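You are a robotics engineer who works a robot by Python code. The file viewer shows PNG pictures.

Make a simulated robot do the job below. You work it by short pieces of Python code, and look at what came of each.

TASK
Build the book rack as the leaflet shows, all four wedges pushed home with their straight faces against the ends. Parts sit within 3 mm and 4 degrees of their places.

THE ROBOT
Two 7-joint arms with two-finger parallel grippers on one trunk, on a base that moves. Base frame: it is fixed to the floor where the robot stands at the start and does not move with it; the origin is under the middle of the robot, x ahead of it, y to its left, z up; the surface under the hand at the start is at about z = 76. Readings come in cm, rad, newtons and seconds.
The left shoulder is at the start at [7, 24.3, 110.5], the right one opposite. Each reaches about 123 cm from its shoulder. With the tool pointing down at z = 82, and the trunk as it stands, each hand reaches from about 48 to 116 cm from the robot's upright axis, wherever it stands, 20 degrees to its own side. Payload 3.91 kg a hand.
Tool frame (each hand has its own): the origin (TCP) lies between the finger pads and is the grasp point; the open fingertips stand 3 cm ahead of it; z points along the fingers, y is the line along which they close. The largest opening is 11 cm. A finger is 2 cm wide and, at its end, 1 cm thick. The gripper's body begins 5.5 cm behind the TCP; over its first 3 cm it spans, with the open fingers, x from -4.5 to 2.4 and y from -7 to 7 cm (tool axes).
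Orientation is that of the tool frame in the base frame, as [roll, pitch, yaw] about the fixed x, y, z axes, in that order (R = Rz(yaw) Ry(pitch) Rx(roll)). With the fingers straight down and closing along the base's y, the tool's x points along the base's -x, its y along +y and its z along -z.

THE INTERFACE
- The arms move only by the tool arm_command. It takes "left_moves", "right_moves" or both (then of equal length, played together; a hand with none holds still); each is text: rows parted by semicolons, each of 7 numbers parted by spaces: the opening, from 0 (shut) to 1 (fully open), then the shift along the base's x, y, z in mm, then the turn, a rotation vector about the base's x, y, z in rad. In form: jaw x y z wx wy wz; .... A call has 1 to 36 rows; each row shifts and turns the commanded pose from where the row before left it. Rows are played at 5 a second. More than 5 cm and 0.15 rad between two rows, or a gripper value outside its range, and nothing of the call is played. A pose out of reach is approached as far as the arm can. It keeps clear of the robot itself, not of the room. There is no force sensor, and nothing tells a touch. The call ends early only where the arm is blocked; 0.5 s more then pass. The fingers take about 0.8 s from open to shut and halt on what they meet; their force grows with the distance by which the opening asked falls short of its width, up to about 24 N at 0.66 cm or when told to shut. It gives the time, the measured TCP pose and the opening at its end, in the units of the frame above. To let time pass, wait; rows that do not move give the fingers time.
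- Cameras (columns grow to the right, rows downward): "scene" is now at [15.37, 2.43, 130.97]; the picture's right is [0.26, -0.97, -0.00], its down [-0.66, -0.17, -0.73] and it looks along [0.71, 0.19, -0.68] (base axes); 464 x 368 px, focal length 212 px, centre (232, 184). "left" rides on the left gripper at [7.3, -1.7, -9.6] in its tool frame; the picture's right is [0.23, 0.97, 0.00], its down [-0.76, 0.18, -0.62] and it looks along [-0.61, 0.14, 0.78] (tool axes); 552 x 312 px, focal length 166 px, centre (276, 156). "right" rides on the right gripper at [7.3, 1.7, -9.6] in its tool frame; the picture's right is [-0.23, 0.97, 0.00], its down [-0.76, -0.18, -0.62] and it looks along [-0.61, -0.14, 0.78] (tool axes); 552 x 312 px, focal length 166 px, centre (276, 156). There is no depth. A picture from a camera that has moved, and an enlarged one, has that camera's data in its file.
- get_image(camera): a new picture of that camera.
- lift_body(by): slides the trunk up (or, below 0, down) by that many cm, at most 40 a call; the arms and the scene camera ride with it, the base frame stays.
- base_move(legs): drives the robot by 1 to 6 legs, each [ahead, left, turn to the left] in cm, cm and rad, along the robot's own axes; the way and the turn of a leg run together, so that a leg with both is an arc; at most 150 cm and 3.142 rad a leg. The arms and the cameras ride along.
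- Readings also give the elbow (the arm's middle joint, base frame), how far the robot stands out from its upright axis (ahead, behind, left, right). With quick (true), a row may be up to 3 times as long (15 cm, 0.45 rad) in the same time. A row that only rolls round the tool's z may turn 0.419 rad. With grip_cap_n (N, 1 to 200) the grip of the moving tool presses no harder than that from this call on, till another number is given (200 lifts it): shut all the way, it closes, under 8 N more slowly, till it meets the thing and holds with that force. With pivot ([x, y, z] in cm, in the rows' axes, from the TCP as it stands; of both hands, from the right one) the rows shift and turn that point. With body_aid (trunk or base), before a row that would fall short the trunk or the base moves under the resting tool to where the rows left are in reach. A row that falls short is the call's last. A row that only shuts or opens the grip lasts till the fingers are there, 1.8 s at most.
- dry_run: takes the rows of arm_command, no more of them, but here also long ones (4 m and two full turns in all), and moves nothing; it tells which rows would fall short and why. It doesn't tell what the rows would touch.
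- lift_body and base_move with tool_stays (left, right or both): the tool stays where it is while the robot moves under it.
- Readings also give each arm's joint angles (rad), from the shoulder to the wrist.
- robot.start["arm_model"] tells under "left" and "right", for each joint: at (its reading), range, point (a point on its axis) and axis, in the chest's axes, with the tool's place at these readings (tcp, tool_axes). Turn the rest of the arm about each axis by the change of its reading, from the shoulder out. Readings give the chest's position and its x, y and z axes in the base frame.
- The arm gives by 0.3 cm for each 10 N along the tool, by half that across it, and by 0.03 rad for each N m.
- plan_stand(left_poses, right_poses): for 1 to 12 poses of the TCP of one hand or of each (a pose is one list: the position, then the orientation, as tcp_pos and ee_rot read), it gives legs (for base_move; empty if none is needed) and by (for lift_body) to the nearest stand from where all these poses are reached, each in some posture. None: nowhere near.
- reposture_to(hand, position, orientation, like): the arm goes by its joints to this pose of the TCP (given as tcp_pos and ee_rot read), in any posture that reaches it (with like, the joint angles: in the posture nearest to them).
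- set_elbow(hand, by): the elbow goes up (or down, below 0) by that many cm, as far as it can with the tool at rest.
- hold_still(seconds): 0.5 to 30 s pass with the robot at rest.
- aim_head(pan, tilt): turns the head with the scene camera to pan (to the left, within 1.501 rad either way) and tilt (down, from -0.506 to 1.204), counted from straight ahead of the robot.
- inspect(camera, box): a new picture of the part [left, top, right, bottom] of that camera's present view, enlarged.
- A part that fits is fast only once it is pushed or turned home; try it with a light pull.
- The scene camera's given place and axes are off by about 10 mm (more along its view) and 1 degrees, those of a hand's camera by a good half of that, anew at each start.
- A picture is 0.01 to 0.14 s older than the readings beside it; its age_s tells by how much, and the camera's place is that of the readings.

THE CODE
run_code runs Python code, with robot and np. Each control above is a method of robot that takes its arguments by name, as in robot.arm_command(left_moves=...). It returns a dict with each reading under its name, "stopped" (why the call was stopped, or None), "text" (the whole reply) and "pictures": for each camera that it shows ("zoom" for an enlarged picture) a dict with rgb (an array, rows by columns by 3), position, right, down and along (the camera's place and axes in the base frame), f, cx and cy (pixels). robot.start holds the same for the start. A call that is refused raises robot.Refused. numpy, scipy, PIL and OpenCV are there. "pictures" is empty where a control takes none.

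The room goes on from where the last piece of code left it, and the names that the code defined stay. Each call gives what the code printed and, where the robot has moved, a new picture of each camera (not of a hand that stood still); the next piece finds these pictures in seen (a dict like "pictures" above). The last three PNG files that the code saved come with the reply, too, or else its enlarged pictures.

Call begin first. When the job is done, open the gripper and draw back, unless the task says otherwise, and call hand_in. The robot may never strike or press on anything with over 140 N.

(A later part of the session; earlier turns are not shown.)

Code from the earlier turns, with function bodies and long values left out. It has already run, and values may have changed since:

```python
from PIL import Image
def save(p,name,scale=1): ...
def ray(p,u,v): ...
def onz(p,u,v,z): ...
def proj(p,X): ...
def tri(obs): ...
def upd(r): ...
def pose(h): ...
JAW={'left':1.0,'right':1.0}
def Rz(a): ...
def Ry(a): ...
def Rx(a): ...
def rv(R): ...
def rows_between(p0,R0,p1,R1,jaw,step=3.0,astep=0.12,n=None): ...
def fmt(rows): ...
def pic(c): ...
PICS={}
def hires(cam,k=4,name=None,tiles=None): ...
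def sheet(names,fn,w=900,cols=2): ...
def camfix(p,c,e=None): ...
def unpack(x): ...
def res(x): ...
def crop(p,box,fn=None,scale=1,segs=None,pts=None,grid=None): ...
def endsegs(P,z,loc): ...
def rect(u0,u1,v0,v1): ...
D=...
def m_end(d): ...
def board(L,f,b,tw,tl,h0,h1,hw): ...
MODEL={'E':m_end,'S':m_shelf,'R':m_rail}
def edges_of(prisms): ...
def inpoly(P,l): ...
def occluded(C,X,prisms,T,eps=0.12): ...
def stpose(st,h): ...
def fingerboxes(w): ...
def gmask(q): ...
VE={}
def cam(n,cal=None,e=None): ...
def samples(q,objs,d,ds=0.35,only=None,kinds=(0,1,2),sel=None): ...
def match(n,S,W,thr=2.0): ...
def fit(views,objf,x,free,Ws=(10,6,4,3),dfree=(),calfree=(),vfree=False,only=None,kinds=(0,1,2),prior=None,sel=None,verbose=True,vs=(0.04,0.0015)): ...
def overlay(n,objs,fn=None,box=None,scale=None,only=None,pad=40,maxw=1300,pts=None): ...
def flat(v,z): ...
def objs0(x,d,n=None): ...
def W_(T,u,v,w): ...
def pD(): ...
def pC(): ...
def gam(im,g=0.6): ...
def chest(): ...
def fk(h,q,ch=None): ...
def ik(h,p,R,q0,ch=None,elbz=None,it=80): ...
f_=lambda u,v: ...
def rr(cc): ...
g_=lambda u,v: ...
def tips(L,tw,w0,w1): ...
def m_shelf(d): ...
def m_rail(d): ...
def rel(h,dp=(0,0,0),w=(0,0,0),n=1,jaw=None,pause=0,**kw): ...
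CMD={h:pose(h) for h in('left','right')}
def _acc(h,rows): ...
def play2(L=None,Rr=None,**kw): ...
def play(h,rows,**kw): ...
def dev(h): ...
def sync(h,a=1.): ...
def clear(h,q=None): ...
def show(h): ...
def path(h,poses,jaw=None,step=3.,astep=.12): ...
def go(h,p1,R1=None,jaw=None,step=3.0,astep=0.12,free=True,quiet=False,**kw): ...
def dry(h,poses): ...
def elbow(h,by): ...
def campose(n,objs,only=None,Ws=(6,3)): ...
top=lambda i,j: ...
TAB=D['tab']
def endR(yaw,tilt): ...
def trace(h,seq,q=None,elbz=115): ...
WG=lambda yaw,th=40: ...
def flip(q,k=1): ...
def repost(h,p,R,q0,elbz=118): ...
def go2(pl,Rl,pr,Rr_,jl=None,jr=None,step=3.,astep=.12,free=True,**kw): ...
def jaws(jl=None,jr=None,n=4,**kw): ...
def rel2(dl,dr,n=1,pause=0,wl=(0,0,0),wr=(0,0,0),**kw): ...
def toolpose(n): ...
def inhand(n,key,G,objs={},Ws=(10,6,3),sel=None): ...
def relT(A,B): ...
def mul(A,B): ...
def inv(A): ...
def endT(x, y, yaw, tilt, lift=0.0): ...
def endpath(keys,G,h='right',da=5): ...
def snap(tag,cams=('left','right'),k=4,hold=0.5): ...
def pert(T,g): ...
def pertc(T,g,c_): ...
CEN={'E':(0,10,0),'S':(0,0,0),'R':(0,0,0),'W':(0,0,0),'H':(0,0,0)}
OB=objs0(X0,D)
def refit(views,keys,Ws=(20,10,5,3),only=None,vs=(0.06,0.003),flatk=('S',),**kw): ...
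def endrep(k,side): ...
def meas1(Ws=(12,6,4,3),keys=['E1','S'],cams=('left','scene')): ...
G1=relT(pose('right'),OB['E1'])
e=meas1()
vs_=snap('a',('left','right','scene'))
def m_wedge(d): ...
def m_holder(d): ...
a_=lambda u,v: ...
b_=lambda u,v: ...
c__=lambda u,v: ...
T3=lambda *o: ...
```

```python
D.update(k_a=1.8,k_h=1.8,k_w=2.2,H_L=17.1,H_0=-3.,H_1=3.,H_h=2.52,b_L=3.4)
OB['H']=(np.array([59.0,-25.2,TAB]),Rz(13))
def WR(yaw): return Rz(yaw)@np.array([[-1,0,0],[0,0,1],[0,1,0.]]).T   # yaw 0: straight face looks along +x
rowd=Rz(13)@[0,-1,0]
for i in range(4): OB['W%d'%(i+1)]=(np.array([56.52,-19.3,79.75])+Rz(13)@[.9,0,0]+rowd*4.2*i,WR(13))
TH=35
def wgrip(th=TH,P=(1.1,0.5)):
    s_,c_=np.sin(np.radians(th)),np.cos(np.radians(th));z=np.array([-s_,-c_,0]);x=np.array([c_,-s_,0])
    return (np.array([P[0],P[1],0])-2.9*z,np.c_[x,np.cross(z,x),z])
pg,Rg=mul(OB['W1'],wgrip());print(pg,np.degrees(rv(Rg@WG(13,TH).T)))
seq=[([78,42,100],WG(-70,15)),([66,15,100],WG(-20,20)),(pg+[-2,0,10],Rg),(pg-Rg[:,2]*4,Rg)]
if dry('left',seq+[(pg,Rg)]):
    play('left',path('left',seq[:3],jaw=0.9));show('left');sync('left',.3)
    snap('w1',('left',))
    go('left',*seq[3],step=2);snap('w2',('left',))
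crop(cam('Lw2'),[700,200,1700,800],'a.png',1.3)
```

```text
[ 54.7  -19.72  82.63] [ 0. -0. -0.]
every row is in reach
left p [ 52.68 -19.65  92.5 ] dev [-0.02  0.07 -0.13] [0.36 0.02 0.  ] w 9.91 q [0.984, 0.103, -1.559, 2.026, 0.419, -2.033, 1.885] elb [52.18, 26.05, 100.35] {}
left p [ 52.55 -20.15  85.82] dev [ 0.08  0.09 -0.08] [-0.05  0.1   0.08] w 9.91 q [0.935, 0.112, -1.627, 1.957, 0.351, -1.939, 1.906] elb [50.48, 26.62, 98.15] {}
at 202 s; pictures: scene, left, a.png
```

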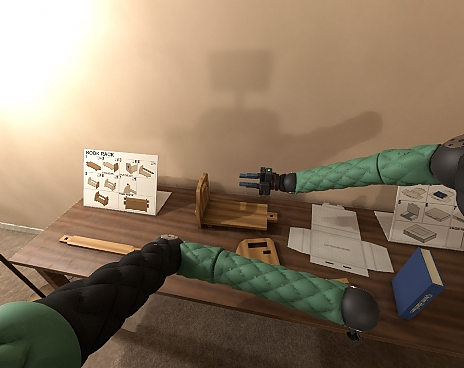

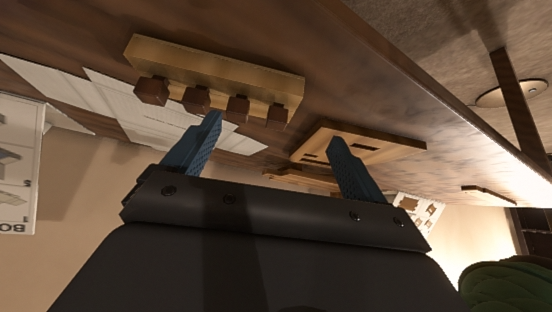

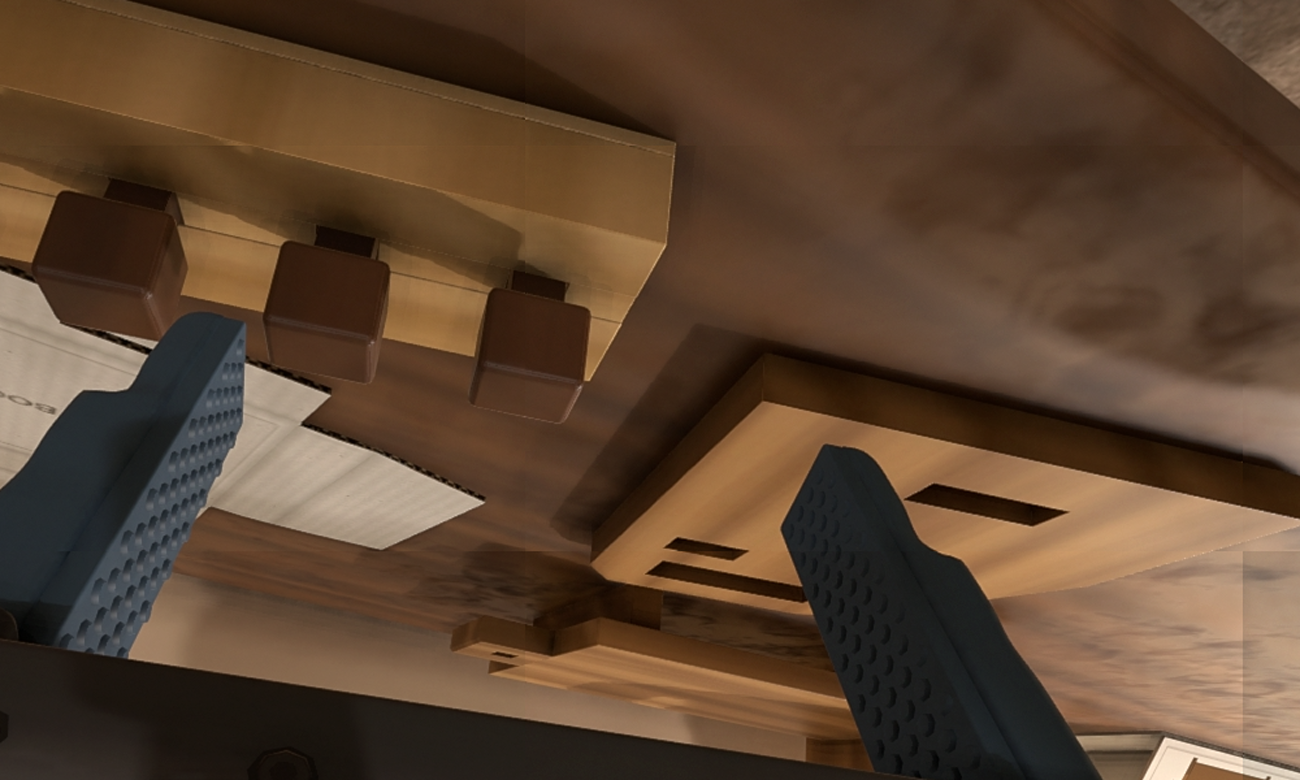

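```python
elbow('left',18)
snap('w3',('left',))
vs_=['R1','R2','R3','R6','R9','Lw1','Lw2','Lw3']
x={'H':np.zeros(3),**{'W%d'%i:np.zeros(6) for i in range(1,5)}}
def of(x,d,v):
    o={'E2':OB['E2'],'H':pertc(OB['H'],np.r_[x['H'][:2],0,0,0,x['H'][2]],(0,0,0))}
    for i in range(1,5): o['W%d'%i]=pertc(OB['W%d'%i],x['W%d'%i],(0,0,0))
    return o
fit(vs_,of,x,['H'],Ws=(14,7,4),dfree=['H_L','H_1','H_h'],vfree=True,vs=(0.06,0.003),only=['E2','H'],verbose=False)
fit(vs_,of,x,list(x),Ws=(8,5,3),dfree=['H_L','H_1','H_h','k_a','k_h','k_w','b_w','b_top'],vfree=True,vs=(0.06,0.003),prior=lambda x,d:np.concatenate([x['W%d'%i][3:]/0.02 for i in range(1,5)]),verbose=False)
print({k:(v[:3],np.degrees(v[3:])) for k,v in x.items()},{k:round(D[k],2) for k in['H_L','H_1','H_h','k_a','k_h','k_w','b_w','b_top']})
OB.update(of(x,D,None))
for n in vs_: print(n,VE[n][:3],np.degrees(VE[n][3:]))
overlay('Lw3',OB,'a.png',only=['W1','W2','W3']);overlay('R1',OB,'b.png',only=['W1','W2','W3']);
```

```text
left p [ 52.47 -20.08  85.87] dev [-0.02  0.13 -0.01] [-0.08  0.06  0.14] w 9.91 q [1.347, 0.012, -1.979, 1.957, 0.728, -1.7, 2.309] elb [59.61, 21.4, 117.3] {}
{'H': (array([0.  , 0.02, 0.  ]), array([], dtype=float64)), 'W1': (array([ 0.1 ,  0.01, -0.09]), array([ 0.69, -1.49,  0.52])), 'W2': (array([ 0.09,  0.01, -0.08]), array([ 0.08, -1.59, -0.29])), 'W3': (array([ 0.1 ,  0.01, -0.08]), array([ 0.27, -1.59, -0.08])), 'W4': (array([ 0.1 ,  0.01, -0.06]), array([-0.  , -1.98,  0.1 ]))} {'H_L': np.float64(16.97), 'H_1': np.float64(2.99), 'H_h': np.float64(2.58), 'k_a': np.float64(1.82), 'k_h': np.float64(1.85), 'k_w': np.float64(2.2), 'b_w': np.float64(1.17), 'b_top': np.float64(1.04)}
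R1 [-0.09 -0.01 -0.02] [0.04 0.02 0.04]
R2 [ 0.1  -0.05  0.04] [ 0.08  0.01 -0.07]
R3 [-0.01 -0.04 -0.04] [ 0.1   0.02 -0.01]
R6 [-0.05 -0.03 -0.01] [ 0.02 -0.11 -0.07]
R9 [ 0.01  0.1  -0.08] [-0.05 -0.1   0.09]
Lw1 [-0.09  0.04 -0.04] [-0.1  -0.01 -0.01]
Lw2 [ 0.04 -0.03 -0.02] [0.02 0.26 0.07]
Lw3 [ 0.03 -0.03 -0.01] [0.02 0.26 0.07]
at 204 s; pictures: scene, a.png, b.png
```

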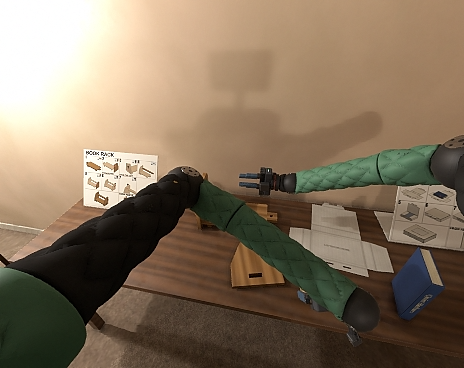

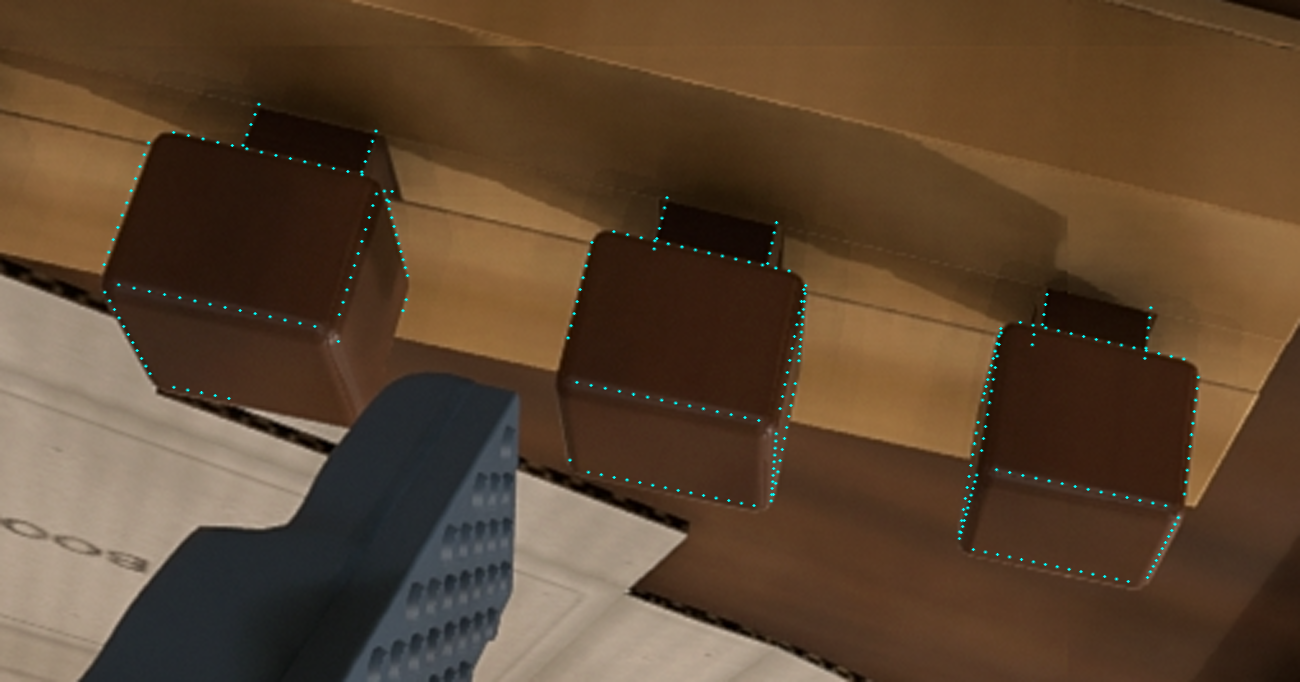

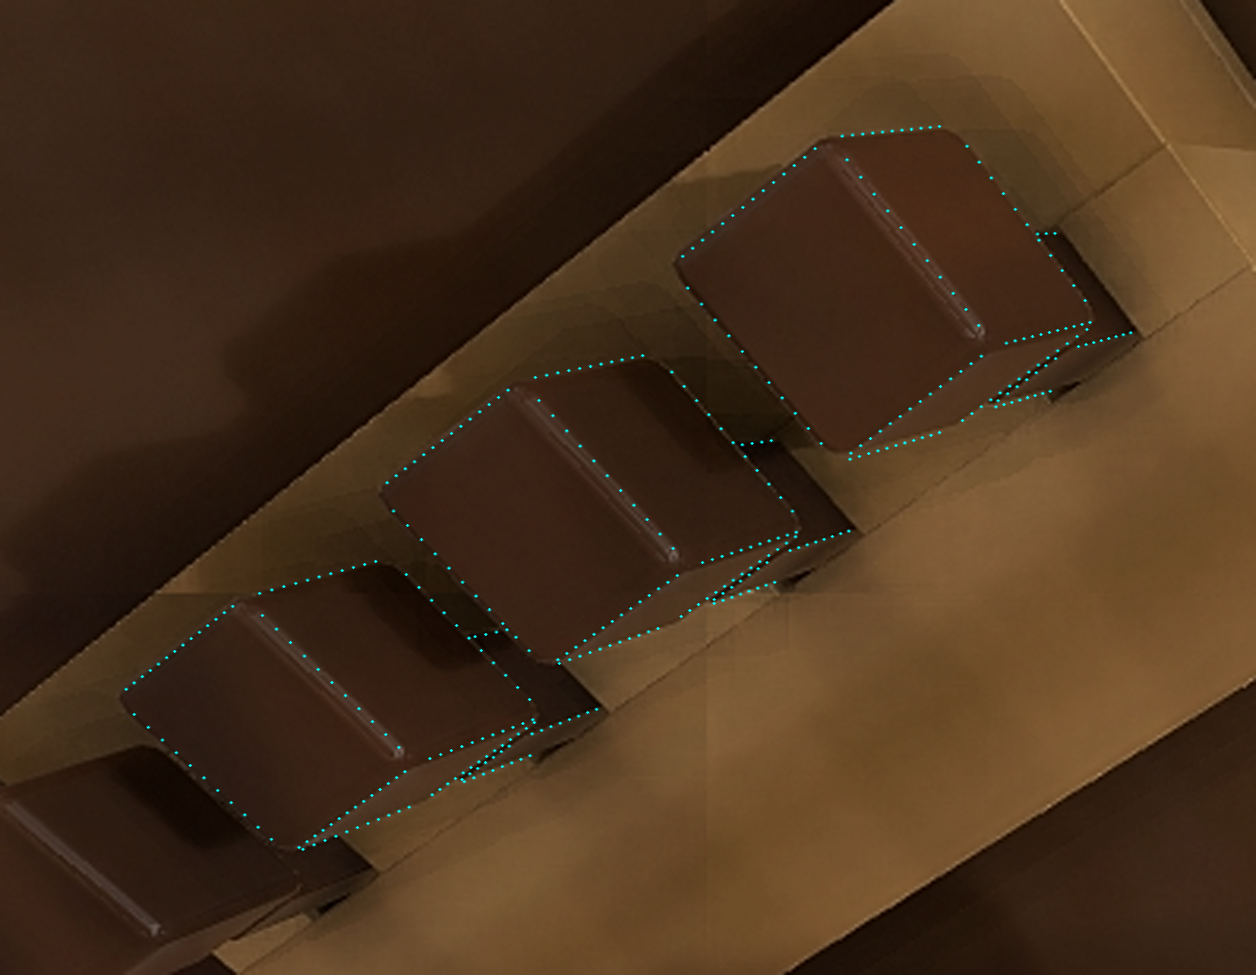

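```python
CEN['W']=(0.9,0.9,0)
def upright(T,yaw=13):
    c_=W_(T,.9,.9,0);R=WR(yaw);return (c_-R@[.9,.9,0],R)
def camerr(n):
    t_,R_=toolpose(n);h=PICS[n]['cam'];return t_-CMD[h][0],np.degrees(rv(R_@CMD[h][1].T))
print(camerr('Lw3'))
TW=upright(OB['W1']);pg,Rg=mul(TW,wgrip())
go('left',pg-Rg[:,2]*2.5,Rg,jaw=3.3/11,step=1);jaws(3.3/11,None,2)
snap('w4',('left',));campose('Lw4',{k:OB[k] for k in['E2','H','W1','W2','W3','W4']});print(camerr('Lw4'))
overlay('Lw4',OB,'a.png',box=[850,350,1400,720],pts=[W_(TW,1.1,.5,0)]);
```

```text
(array([-0.09,  0.16, -0.06]), array([0.07, 0.17, 0.28]))
left p [ 53.37 -20.02  84.55] dev [-0.01  0.03 -0.  ] [-0.05  0.1   0.08] w 5.68 q [1.335, 0.019, -1.988, 1.932, 0.712, -1.679, 2.295] elb [59.33, 21.99, 116.57] {}
left p [ 53.34 -19.98  84.53] dev [-0.04  0.06 -0.02] [0.01 0.14 0.04] w 3.28 q [1.346, 0.016, -1.995, 1.934, 0.723, -1.674, 2.302] elb [59.45, 21.65, 116.88] {}
(array([ 0.03, -0.01, -0.01]), array([0.06, 0.24, 0.02]))
at 207 s; pictures: scene, left, a.png
```

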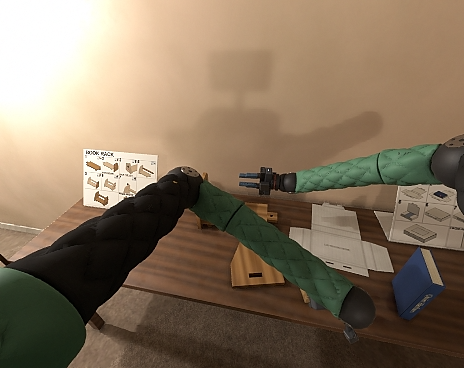

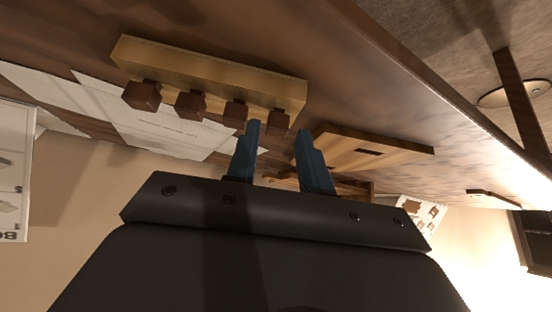

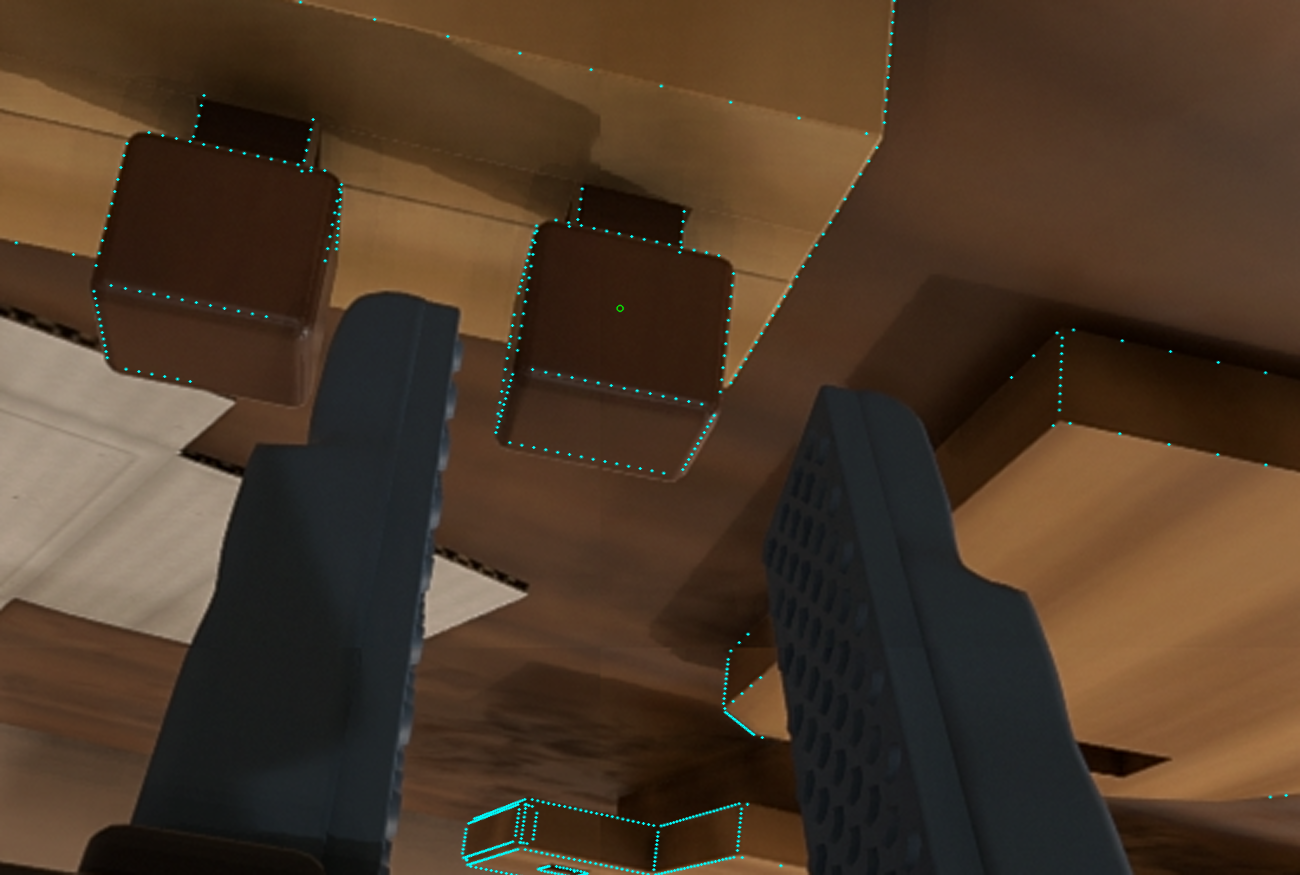

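```python
go('left',pg,Rg,step=.8)
jaws(0,None,6,grip_cap_n=200)
snap('w5',('left',));campose('Lw5',{k:OB[k] for k in['E2','H','W1','W2','W3','W4']},only=['E2','H','W2','W3','W4']);print(camerr('Lw5'))
rel('left',[0,0,1.5],n=4);show('left');rel('left',[0,0,6],n=6);show('left')
snap('w6',('left',))
Image.fromarray(gam(crop(cam('Lw5'),[850,300,1400,720],None,2.2),.7)).save('a.png');Image.fromarray(gam(crop(cam('Lw6'),[850,250,1400,720],None,2.2),.7)).save('b.png')
```

```text
left p [ 54.92 -19.82  82.51] dev [ 0.14 -0.1   0.  ] [0.12 0.02 0.01] w 3.28 q [1.328, 0.024, -2.009, 1.895, 0.696, -1.641, 2.281] elb [59.25, 22.19, 115.9] {}
left p [ 54.9  -19.8   82.54] dev [ 0.08 -0.05  0.03] [0.17 0.27 0.05] w 2.08 q [1.328, 0.024, -2.009, 1.895, 0.696, -1.642, 2.281] elb [59.25, 22.19, 115.9] {}
(array([ 0.05, -0.03,  0.14]), array([0.17, 0.32, 0.14]))
left p [ 54.75 -19.77  84.11] dev [-0.07 -0.02  0.1 ] [0.17 0.27 0.05] w 2.08 q [1.346, 0.026, -1.997, 1.915, 0.716, -1.651, 2.281] elb [59.33, 22.44, 116.75] {}
left p [ 54.89 -19.83  90.13] dev [ 0.07 -0.08  0.12] [0.17 0.27 0.05] w 2.08 q [1.407, 0.038, -1.93, 1.977, 0.787, -1.703, 2.269] elb [60.11, 23.04, 120.37] {}
at 214 s; pictures: scene, left, a.png, b.png
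```

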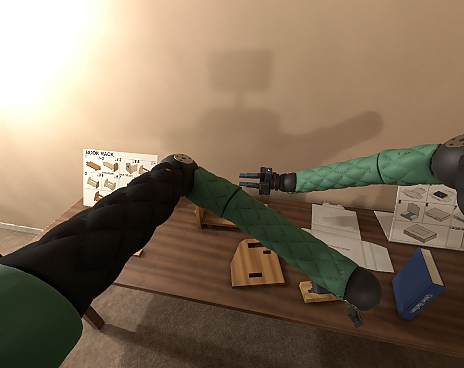

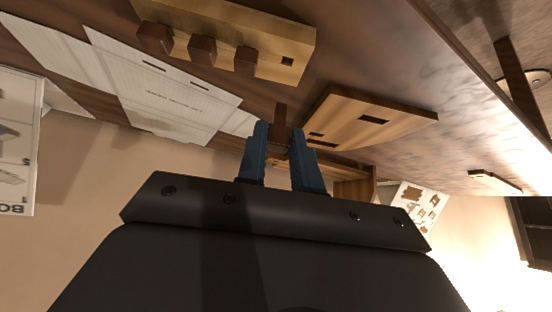

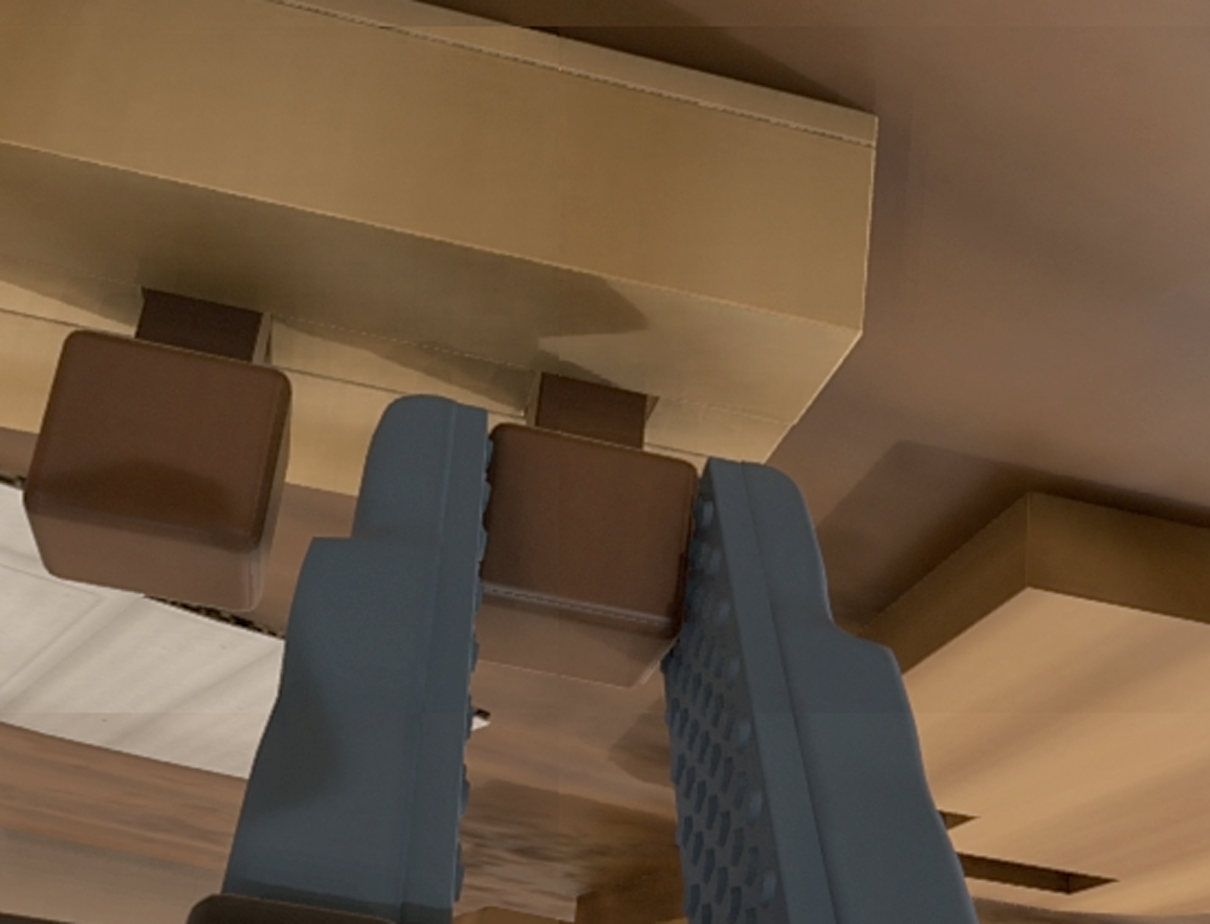

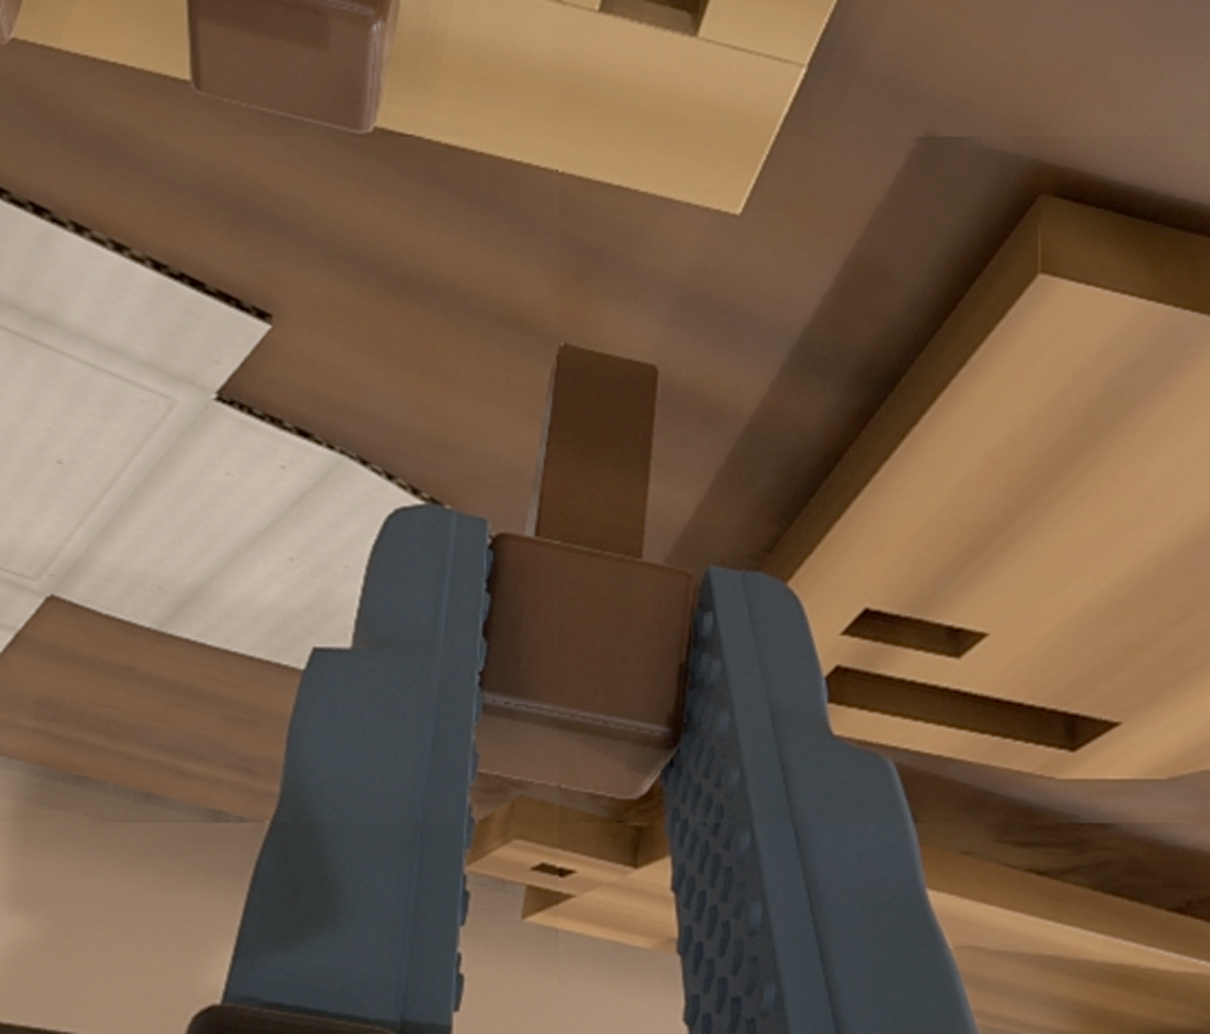

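```python
GW=inv(wgrip())
seq=[([58,-12,100],WG(5,30)),([66,15,103],WG(-35,25)),([74,38,100],WG(-90,30)),([80,37,90],WG(-90,35))]
trace('left',seq,elbz=120)
if dry('left',seq):
    play('left',path('left',seq));show('left');sync('left',.3)
go('right',[78,-2,110])
repost('right',[70,-4,106],WG(10,35),[1.4,0.6,-1.6,2.0,0.6,-1.4,1.8],elbz=122)
```

```text
[ 58 -12 100] [ 1.38  0.29 -1.69  2.13  0.83 -1.71  1.92] 0.0 [ 59.19  35.95 120.  ] {}
[ 66  15 103] [ 1.24  0.95 -1.42  2.21  1.08 -1.25  0.68] 0.0 [ 40.31  65.87 120.  ] {}
[ 74  38 100] [ 1.09  1.15 -1.22  1.76  1.82 -1.24 -1.07] 0.0 [ 30.5   72.01 120.  ] {}
[80 37 90] [ 1.22  1.02 -1.54  1.52  2.01 -1.05 -1.3 ] 0.0 [ 36.71  68.47 120.  ] {'leafL': 2.3}
every row is in reach
left p [80.07 36.98 90.1 ] dev [ 0.07 -0.02  0.1 ] [ 0.11 -0.26 -0.03] w 2.08 q [1.473, 1.023, -1.887, 1.559, 2.166, -0.922, -1.358] elb [37.66, 68.73, 126.52] {'leafL': 3.1}
right p [ 78.18  -1.87 109.86] dev [ 0.18  0.13 -0.14] [ 0.    0.05 -0.05] w 3.17 q [1.785, 0.642, -2.267, 1.733, -2.346, -0.801, 2.26] elb [51.56, -54.24, 137.93] {}
ik [ 1.37  0.68 -1.54  2.16  0.8  -1.42  1.35] 1.653118463984898e-07
None
right p [ 70.1   -4.07 105.96] dev [ 0.1  -0.07 -0.04] [-0.1   0.15  0.18] w 3.17 q [1.346, 0.684, -1.499, 2.18, 0.787, -1.454, 1.33] elb [50.16, -55.71, 120.59] {}
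at 228 s; pictures: scene, right, left
```

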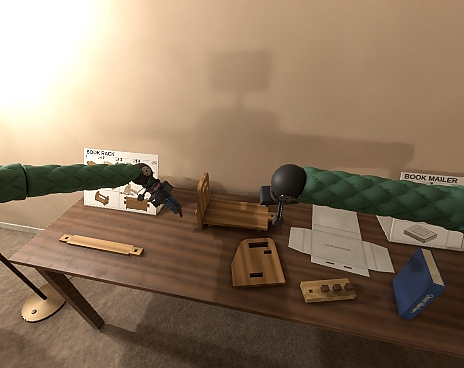

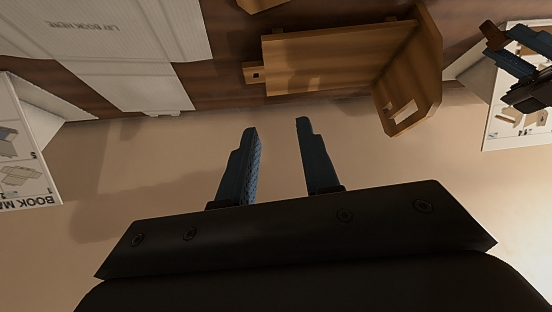

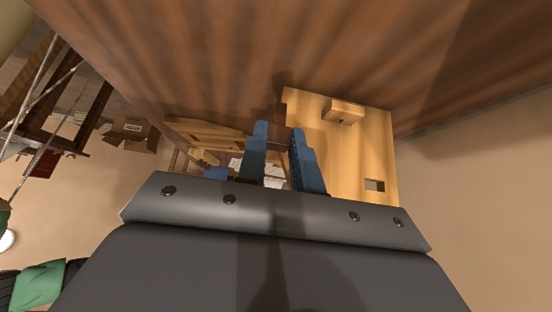

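```python
def wtarget(part,side,h,off=0.,du=0.):
    T=OB[part];top=(D['sh_z'] if part=='S' else D['ra_t']/2)
    return mul(T,(np.array([du,side*(15+1.6+off),top+h]),WR(-90*side)))
go('left',*mul(wtarget('S',1,4.6,1.0),inv(GW)),step=2)
seq=[([68,20,100],WG(10,35)),([75,30,84.5],WG(5,38))]
if dry('right',seq): play('right',path('right',seq,jaw=1));show('right');sync('right',.3)
vs_=snap('b',('left','right'),k=6)
OB['W1']=mul(pose('left'),GW)
overlay('Rb',OB,'a.png',only=['W1'],pad=150);overlay('Lb',OB,'b.png',only=['W1'],pad=200);
```

```text
left p [90.16 31.67 87.97] dev [-0.04  0.1   0.1 ] [-0.01  0.07  0.02] w 2.08 q [1.426, 0.799, -1.854, 1.271, 2.246, -0.967, -1.422] elb [46.7, 60.34, 124.02] {'leafL': 1.8}
every row is in reach
right p [75.23 30.02 84.66] dev [0.23 0.02 0.16] [-0.11 -0.05  0.21] w 11.0 q [1.15, 0.0, -1.663, 1.47, 0.476, -1.381, 1.536] elb [56.17, -20.83, 108.27] {}
at 235 s; pictures: scene, right, left, a.png, b.png
```

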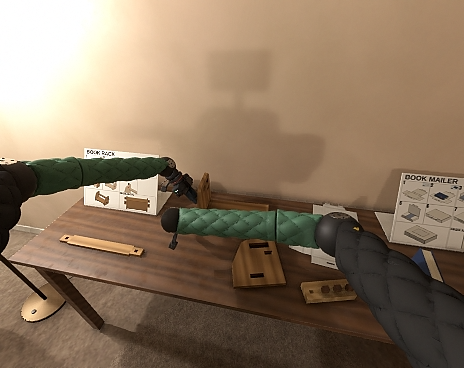

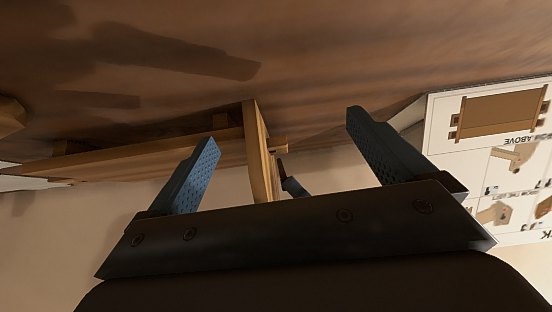

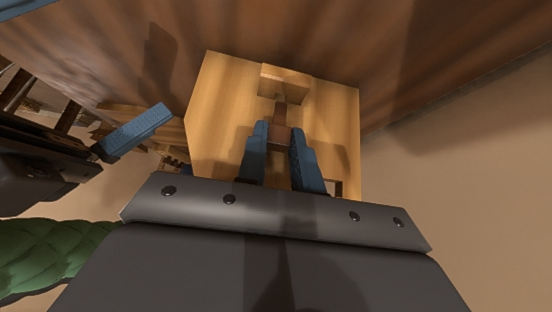

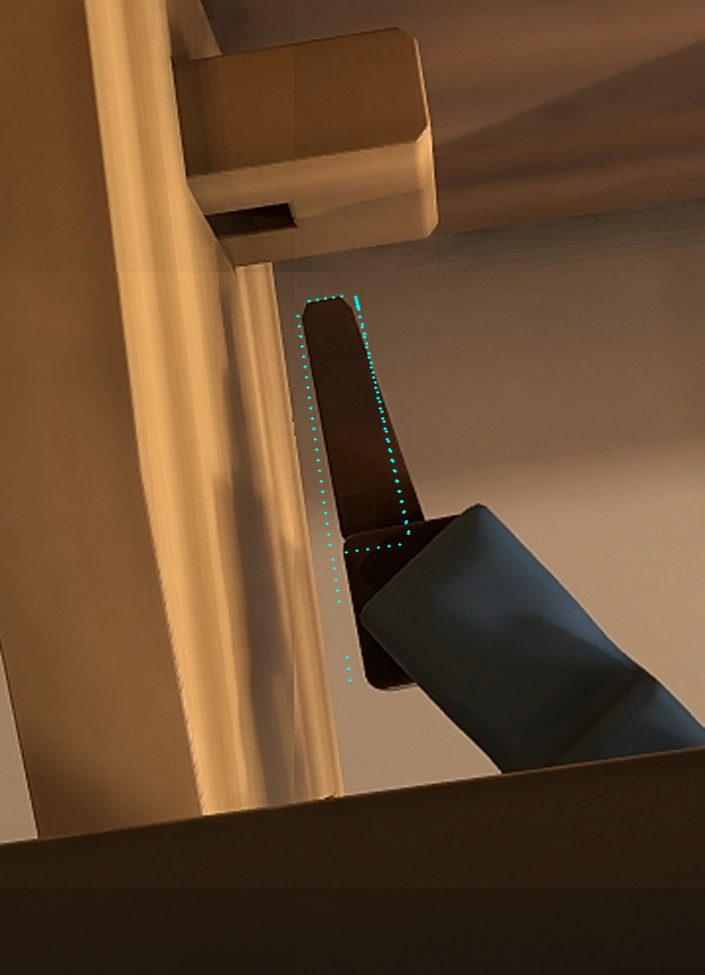

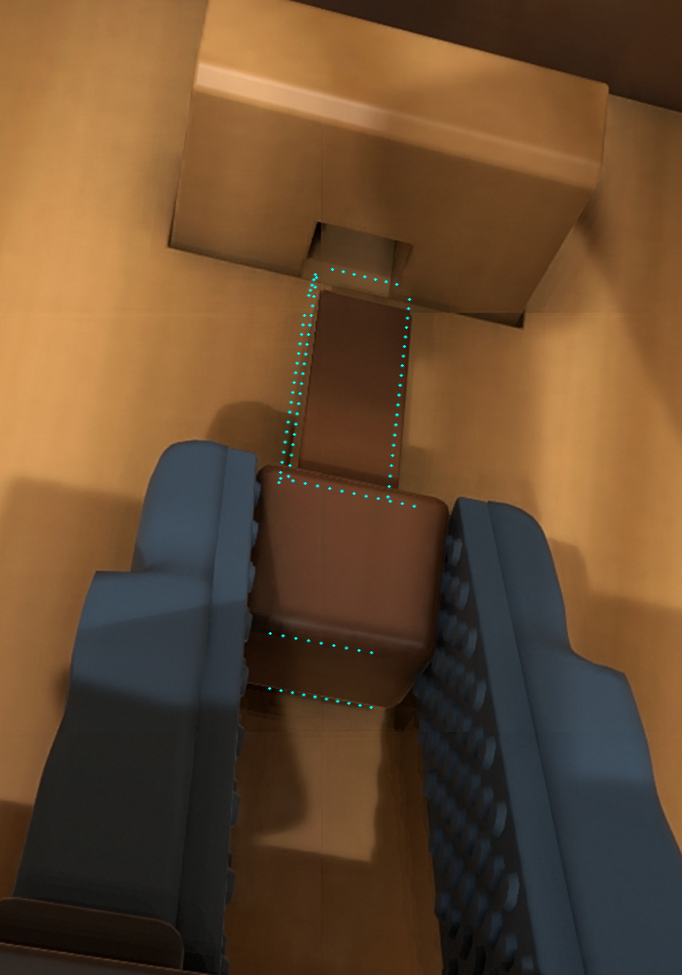

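```python
D.update(b_L=3.25,b_top=1.15,b_tip=0.72,b_w=1.18,k_a=1.8,k_h=1.8)
def m_wedge(d): return [([rect(.03,d['k_a']-.03,0.03,d['k_h']-.03)],-d['k_w']/2+.03,d['k_w']/2-.03),([np.array([[0,0.04],[0,-d['b_L']+.2],[.12,-d['b_L']],[d['b_tip']-.14,-d['b_L']],[d['b_tip'],-d['b_L']+.2],[d['b_top'],0.04]])],-d['b_w']/2,d['b_w']/2)]
MODEL['W']=m_wedge
def fingerboxes(w):
    return [np.array([[x,sg*(w/2+y),z] for x in(-1.05,1.05) for y,z in((.05,2.95),(1.1,2.95),(2.0,0),(2.4,-5.5),(.05,-5.5))]) for sg in(1,-1)]
def wrep(k,part,side):
    T=relT(wtarget(part,side,0),OB[k]);tip=W_(T,0,-D['b_L'],0);top=W_(T,0,0,0)
    print(k,'tip: off %.3f height %.3f lateral %.3f | head: off %.3f height %.3f lateral %.3f'%(*tip,*top),'rot(u,v,w)',np.degrees(rv(T[1])));return T
near=lambda c_,r_:(lambda name,Xl,X:np.linalg.norm(X-c_,axis=1)<r_)
OB['W1']=pertc(OB['W1'],np.r_[0,.13,-.15,np.radians(-2.3),0,0],(0,0,0))
refit(vs_,['S','E1'],Ws=(12,6,3),only=['S','E1'])
refit(vs_,['W1'],Ws=(14,8,5,3),only=['S','E1','W1'],dfree=['b_L','b_top','b_tip','b_w','k_a','k_h'])
print({k:round(D[k],3) for k in['b_L','b_top','b_tip','b_w','k_a','k_h']});wrep('W1','S',1);endrep('E1',1)
overlay('Rb',OB,'a.png',box=[1570,790,1850,1170]);overlay('Lb',OB,'b.png',box=[1500,420,1900,930]);
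```

```text
{'Lb/E1': (93, 0.22), 'Lb/S': (96, 0.53), 'Rb/E1': (110, 0.32), 'Rb/S': (209, 0.25)}
S moved [ 0.05 -0.04] [-0.03]
E1 moved [ 0.09 -0.1  -0.05] [ 0.07 -0.12  0.09]
{'Lb/E1': (93, 0.23), 'Lb/S': (96, 0.53), 'Lb/W1': (43, 0.45), 'Rb/E1': (110, 0.38), 'Rb/S': (209, 0.25), 'Rb/W1': (36, 0.11)}
W1 moved [ 0.11 -0.04  0.07] [ 0.06 -0.58  0.77]
{'b_L': np.float64(3.243), 'b_top': np.float64(1.131), 'b_tip': np.float64(0.694), 'b_w': np.float64(1.19), 'k_a': np.float64(1.822), 'k_h': np.float64(1.893)}
W1 tip: off 1.098 height 1.384 lateral 0.087 | head: off 1.225 height 4.625 lateral 0.061 rot(u,v,w) [-0.44  0.74 -2.25]
E1 slot centre at inner face: du 0.062  gap to shoulder 0.014 dz -0.042 rot [ 0.15 -0.1   0.41]
at 235 s; pictures: a.png, b.png
```

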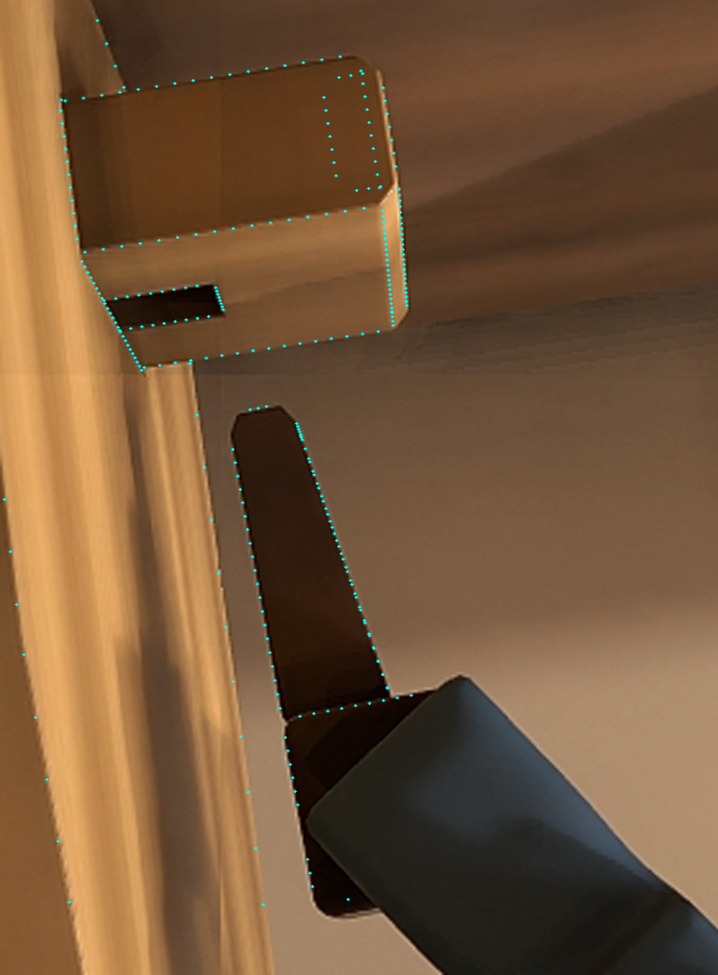

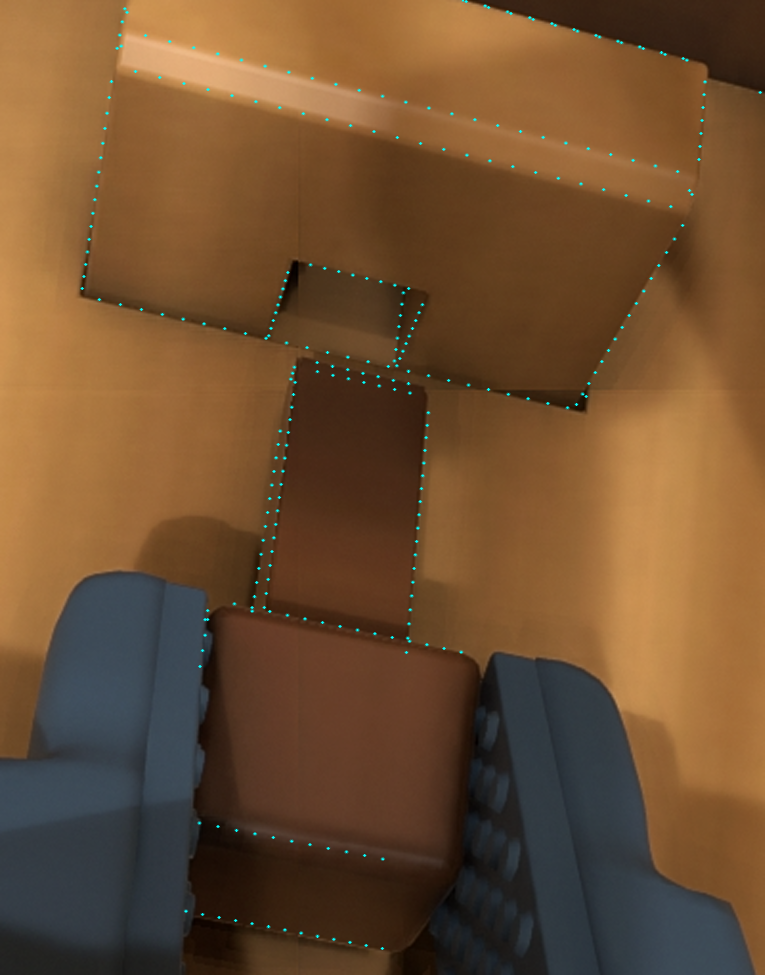

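```python
def servo(h,k,Tgoal,n=None,rot=True,about=None):
    T=OB[k]
    if rot: new=mul(mul(Tgoal,inv(T)),CMD[h])
    else: new=(CMD[h][0]+W_(Tgoal,*about)-W_(T,*about),CMD[h][1])
    G=relT(pose(h),T)
    rows=path(h,[new],step=0.5,astep=0.03)+[[JAW[h],0,0,0,0,0,0]]
    play(h,rows);OB[k]=mul(pose(h),G);show(h)
def movek(h,k,dp,n=1,**kw):
    G=relT(pose(h),OB[k]);rel(h,dp,n=n,pause=1,**kw);OB[k]=mul(pose(h),G);show(h)
def wmeas(k,part,side,cams=('left','right'),ctx=('S','E1'),Ws=(10,6,3),free=()):
    vs_=snap('b',cams,k=6)
    refit(vs_,[k]+list(free),Ws=Ws,only=list(ctx)+[k],verbose=False);return wrep(k,part,side)
def wshow(k,cams=('left','right'),pad=70):
    ims=[overlay(c_[0].upper()+'b',OB,None,box=[*(proj(cam(c_[0].upper()+'b'),W_(OB[k],.6,-1.3,0))[0]-[200,260]),*(proj(cam(c_[0].upper()+'b'),W_(OB[k],.6,-1.3,0))[0]+[200,260])],scale=1.9) for c_ in cams]
    h_=min(i.shape[0] for i in ims);Image.fromarray(np.hstack([i[:h_][::-1,::-1] for i in ims])).save('w.png')
servo('left','W1',wtarget('S',1,D['b_L']+.45,0.2));T=wmeas('W1','S',1)
for i in range(3):
    tip=W_(T,0,-D['b_L'],0)
    if abs(tip[2])<0.03 and 0.08<tip[0]<0.3: break
    servo('left','W1',wtarget('S',1,D['b_L']+.3,0.18),rot=False,about=(0,-D['b_L'],0));T=wmeas('W1','S',1)
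wshow('W1')
```

```text
left p [90.17 30.67 87.08] dev [-0.    0.21  0.01] [-0.13  0.23  0.05] w 2.08 q [1.435, 0.775, -1.873, 1.274, 2.208, -0.965, -1.384] elb [47.5, 59.58, 123.84] {'leafL': 2.9}
W1 moved [ 0.02 -0.14  0.18] [-0.14 -0.52 -0.92]
W1 tip: off 0.185 height 0.580 lateral 0.015 | head: off 0.200 height 3.823 lateral -0.009 rot(u,v,w) [-0.44 -0.82 -0.27]
at 237 s; pictures: scene, left, w.png
```

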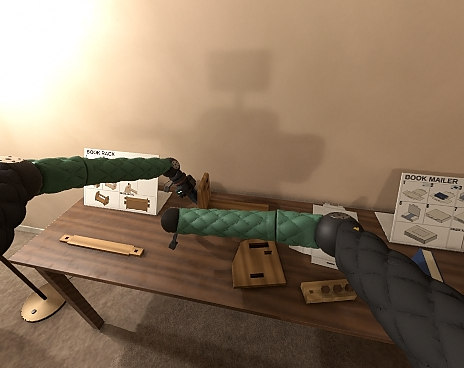

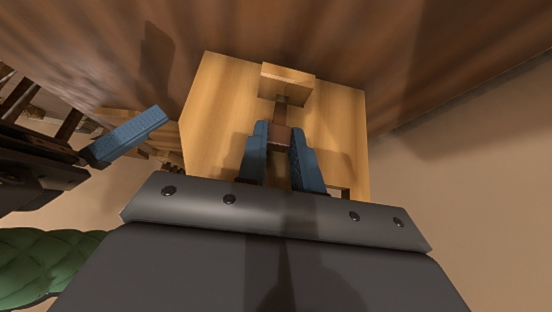

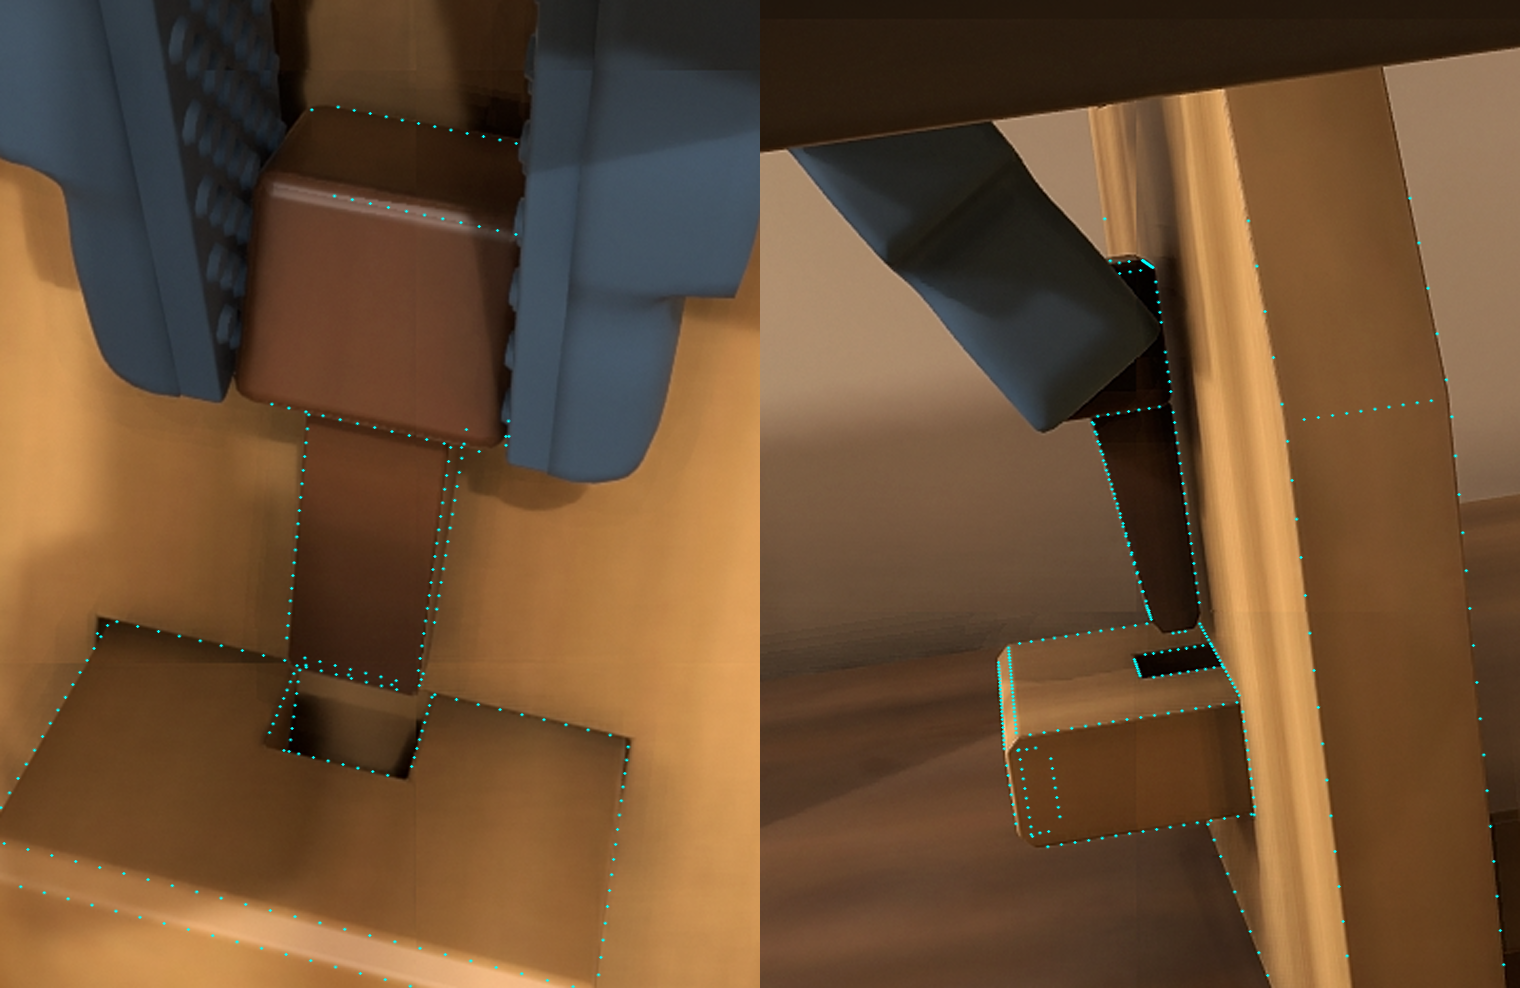

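```python
movek('left','W1',[0,0.03,-.42],n=2);T=wmeas('W1','S',1)
for i in range(3):
    tip=W_(T,0,-D['b_L'],0)
    if abs(tip[2])<0.04 and 0.03<tip[0]<0.36: break
    servo('left','W1',wtarget('S',1,D['b_L']+.15,0.18),rot=False,about=(0,-D['b_L'],0));T=wmeas('W1','S',1)
movek('left','W1',[0,0,-.5],n=2);T=wmeas('W1','S',1)
wshow('W1')
```

```text
left p [90.43 30.62 86.67] dev [0.26 0.13 0.02] [-0.13  0.08  0.2 ] w 2.08 q [1.428, 0.773, -1.871, 1.271, 2.206, -0.963, -1.386] elb [47.8, 59.68, 123.78] {'leafL': 2.8}
W1 moved [-0.12 -0.03 -0.01] [ 0.33 -0.17 -0.99]
W1 tip: off 0.155 height 0.103 lateral 0.132 | head: off 0.152 height 3.346 lateral 0.097 rot(u,v,w) [-0.6  -1.82  0.07]
left p [89.98 30.71 86.66] dev [-0.06  0.19 -0.03] [-0.13  0.08  0.2 ] w 2.08 q [1.428, 0.778, -1.871, 1.278, 2.204, -0.962, -1.384] elb [47.77, 59.56, 123.8] {'leafL': 2.8}
W1 moved [ 0.14 -0.03  0.02] [-0.01  0.76  0.79]
W1 tip: off 0.216 height 0.112 lateral -0.209 | head: off 0.213 height 3.356 lateral -0.201 rot(u,v,w) [ 0.15 -1.03  0.04]
left p [90.32 30.59 86.79] dev [0.07 0.11 0.06] [-0.13  0.08  0.14] w 2.08 q [1.428, 0.771, -1.868, 1.267, 2.204, -0.967, -1.386] elb [47.6, 59.49, 123.46] {'leafL': 2.8}
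W1 moved [0.   0.05 0.03] [-0.21  0.18  0.26]
W1 tip: off 0.139 height 0.285 lateral 0.104 | head: off 0.148 height 3.528 lateral 0.123 rot(u,v,w) [ 0.33 -0.77 -0.17]
left p [90.3  30.61 86.81] dev [0.15 0.09 0.21] [-0.19  0.13  0.11] w 2.08 q [1.426, 0.775, -1.866, 1.269, 2.204, -0.965, -1.386] elb [47.57, 59.67, 123.52] {'leafL': 2.7}
W1 moved [-0.04  0.04 -0.13] [ 0.46  1.36 -0.43]
W1 tip: off 0.221 height 0.156 lateral -0.044 | head: off 0.204 height 3.398 lateral 0.051 rot(u,v,w) [ 1.69 -1.2   0.27]
left p [90.27 30.44 86.15] dev [ 0.12 -0.08  0.05] [-0.19  0.13  0.11] w 2.08 q [1.417, 0.771, -1.862, 1.264, 2.203, -0.963, -1.389] elb [47.74, 59.73, 123.59] {'leafL': 2.7}
W1 moved [-0.04  0.07  0.05] [ 0.28 -0.69  1.64]
W1 tip: off 0.124 height -0.453 lateral -0.018 | head: off 0.094 height 2.790 lateral 0.039 rot(u,v,w) [1.   0.45 0.54]
at 243 s; pictures: scene, left, w.png
```

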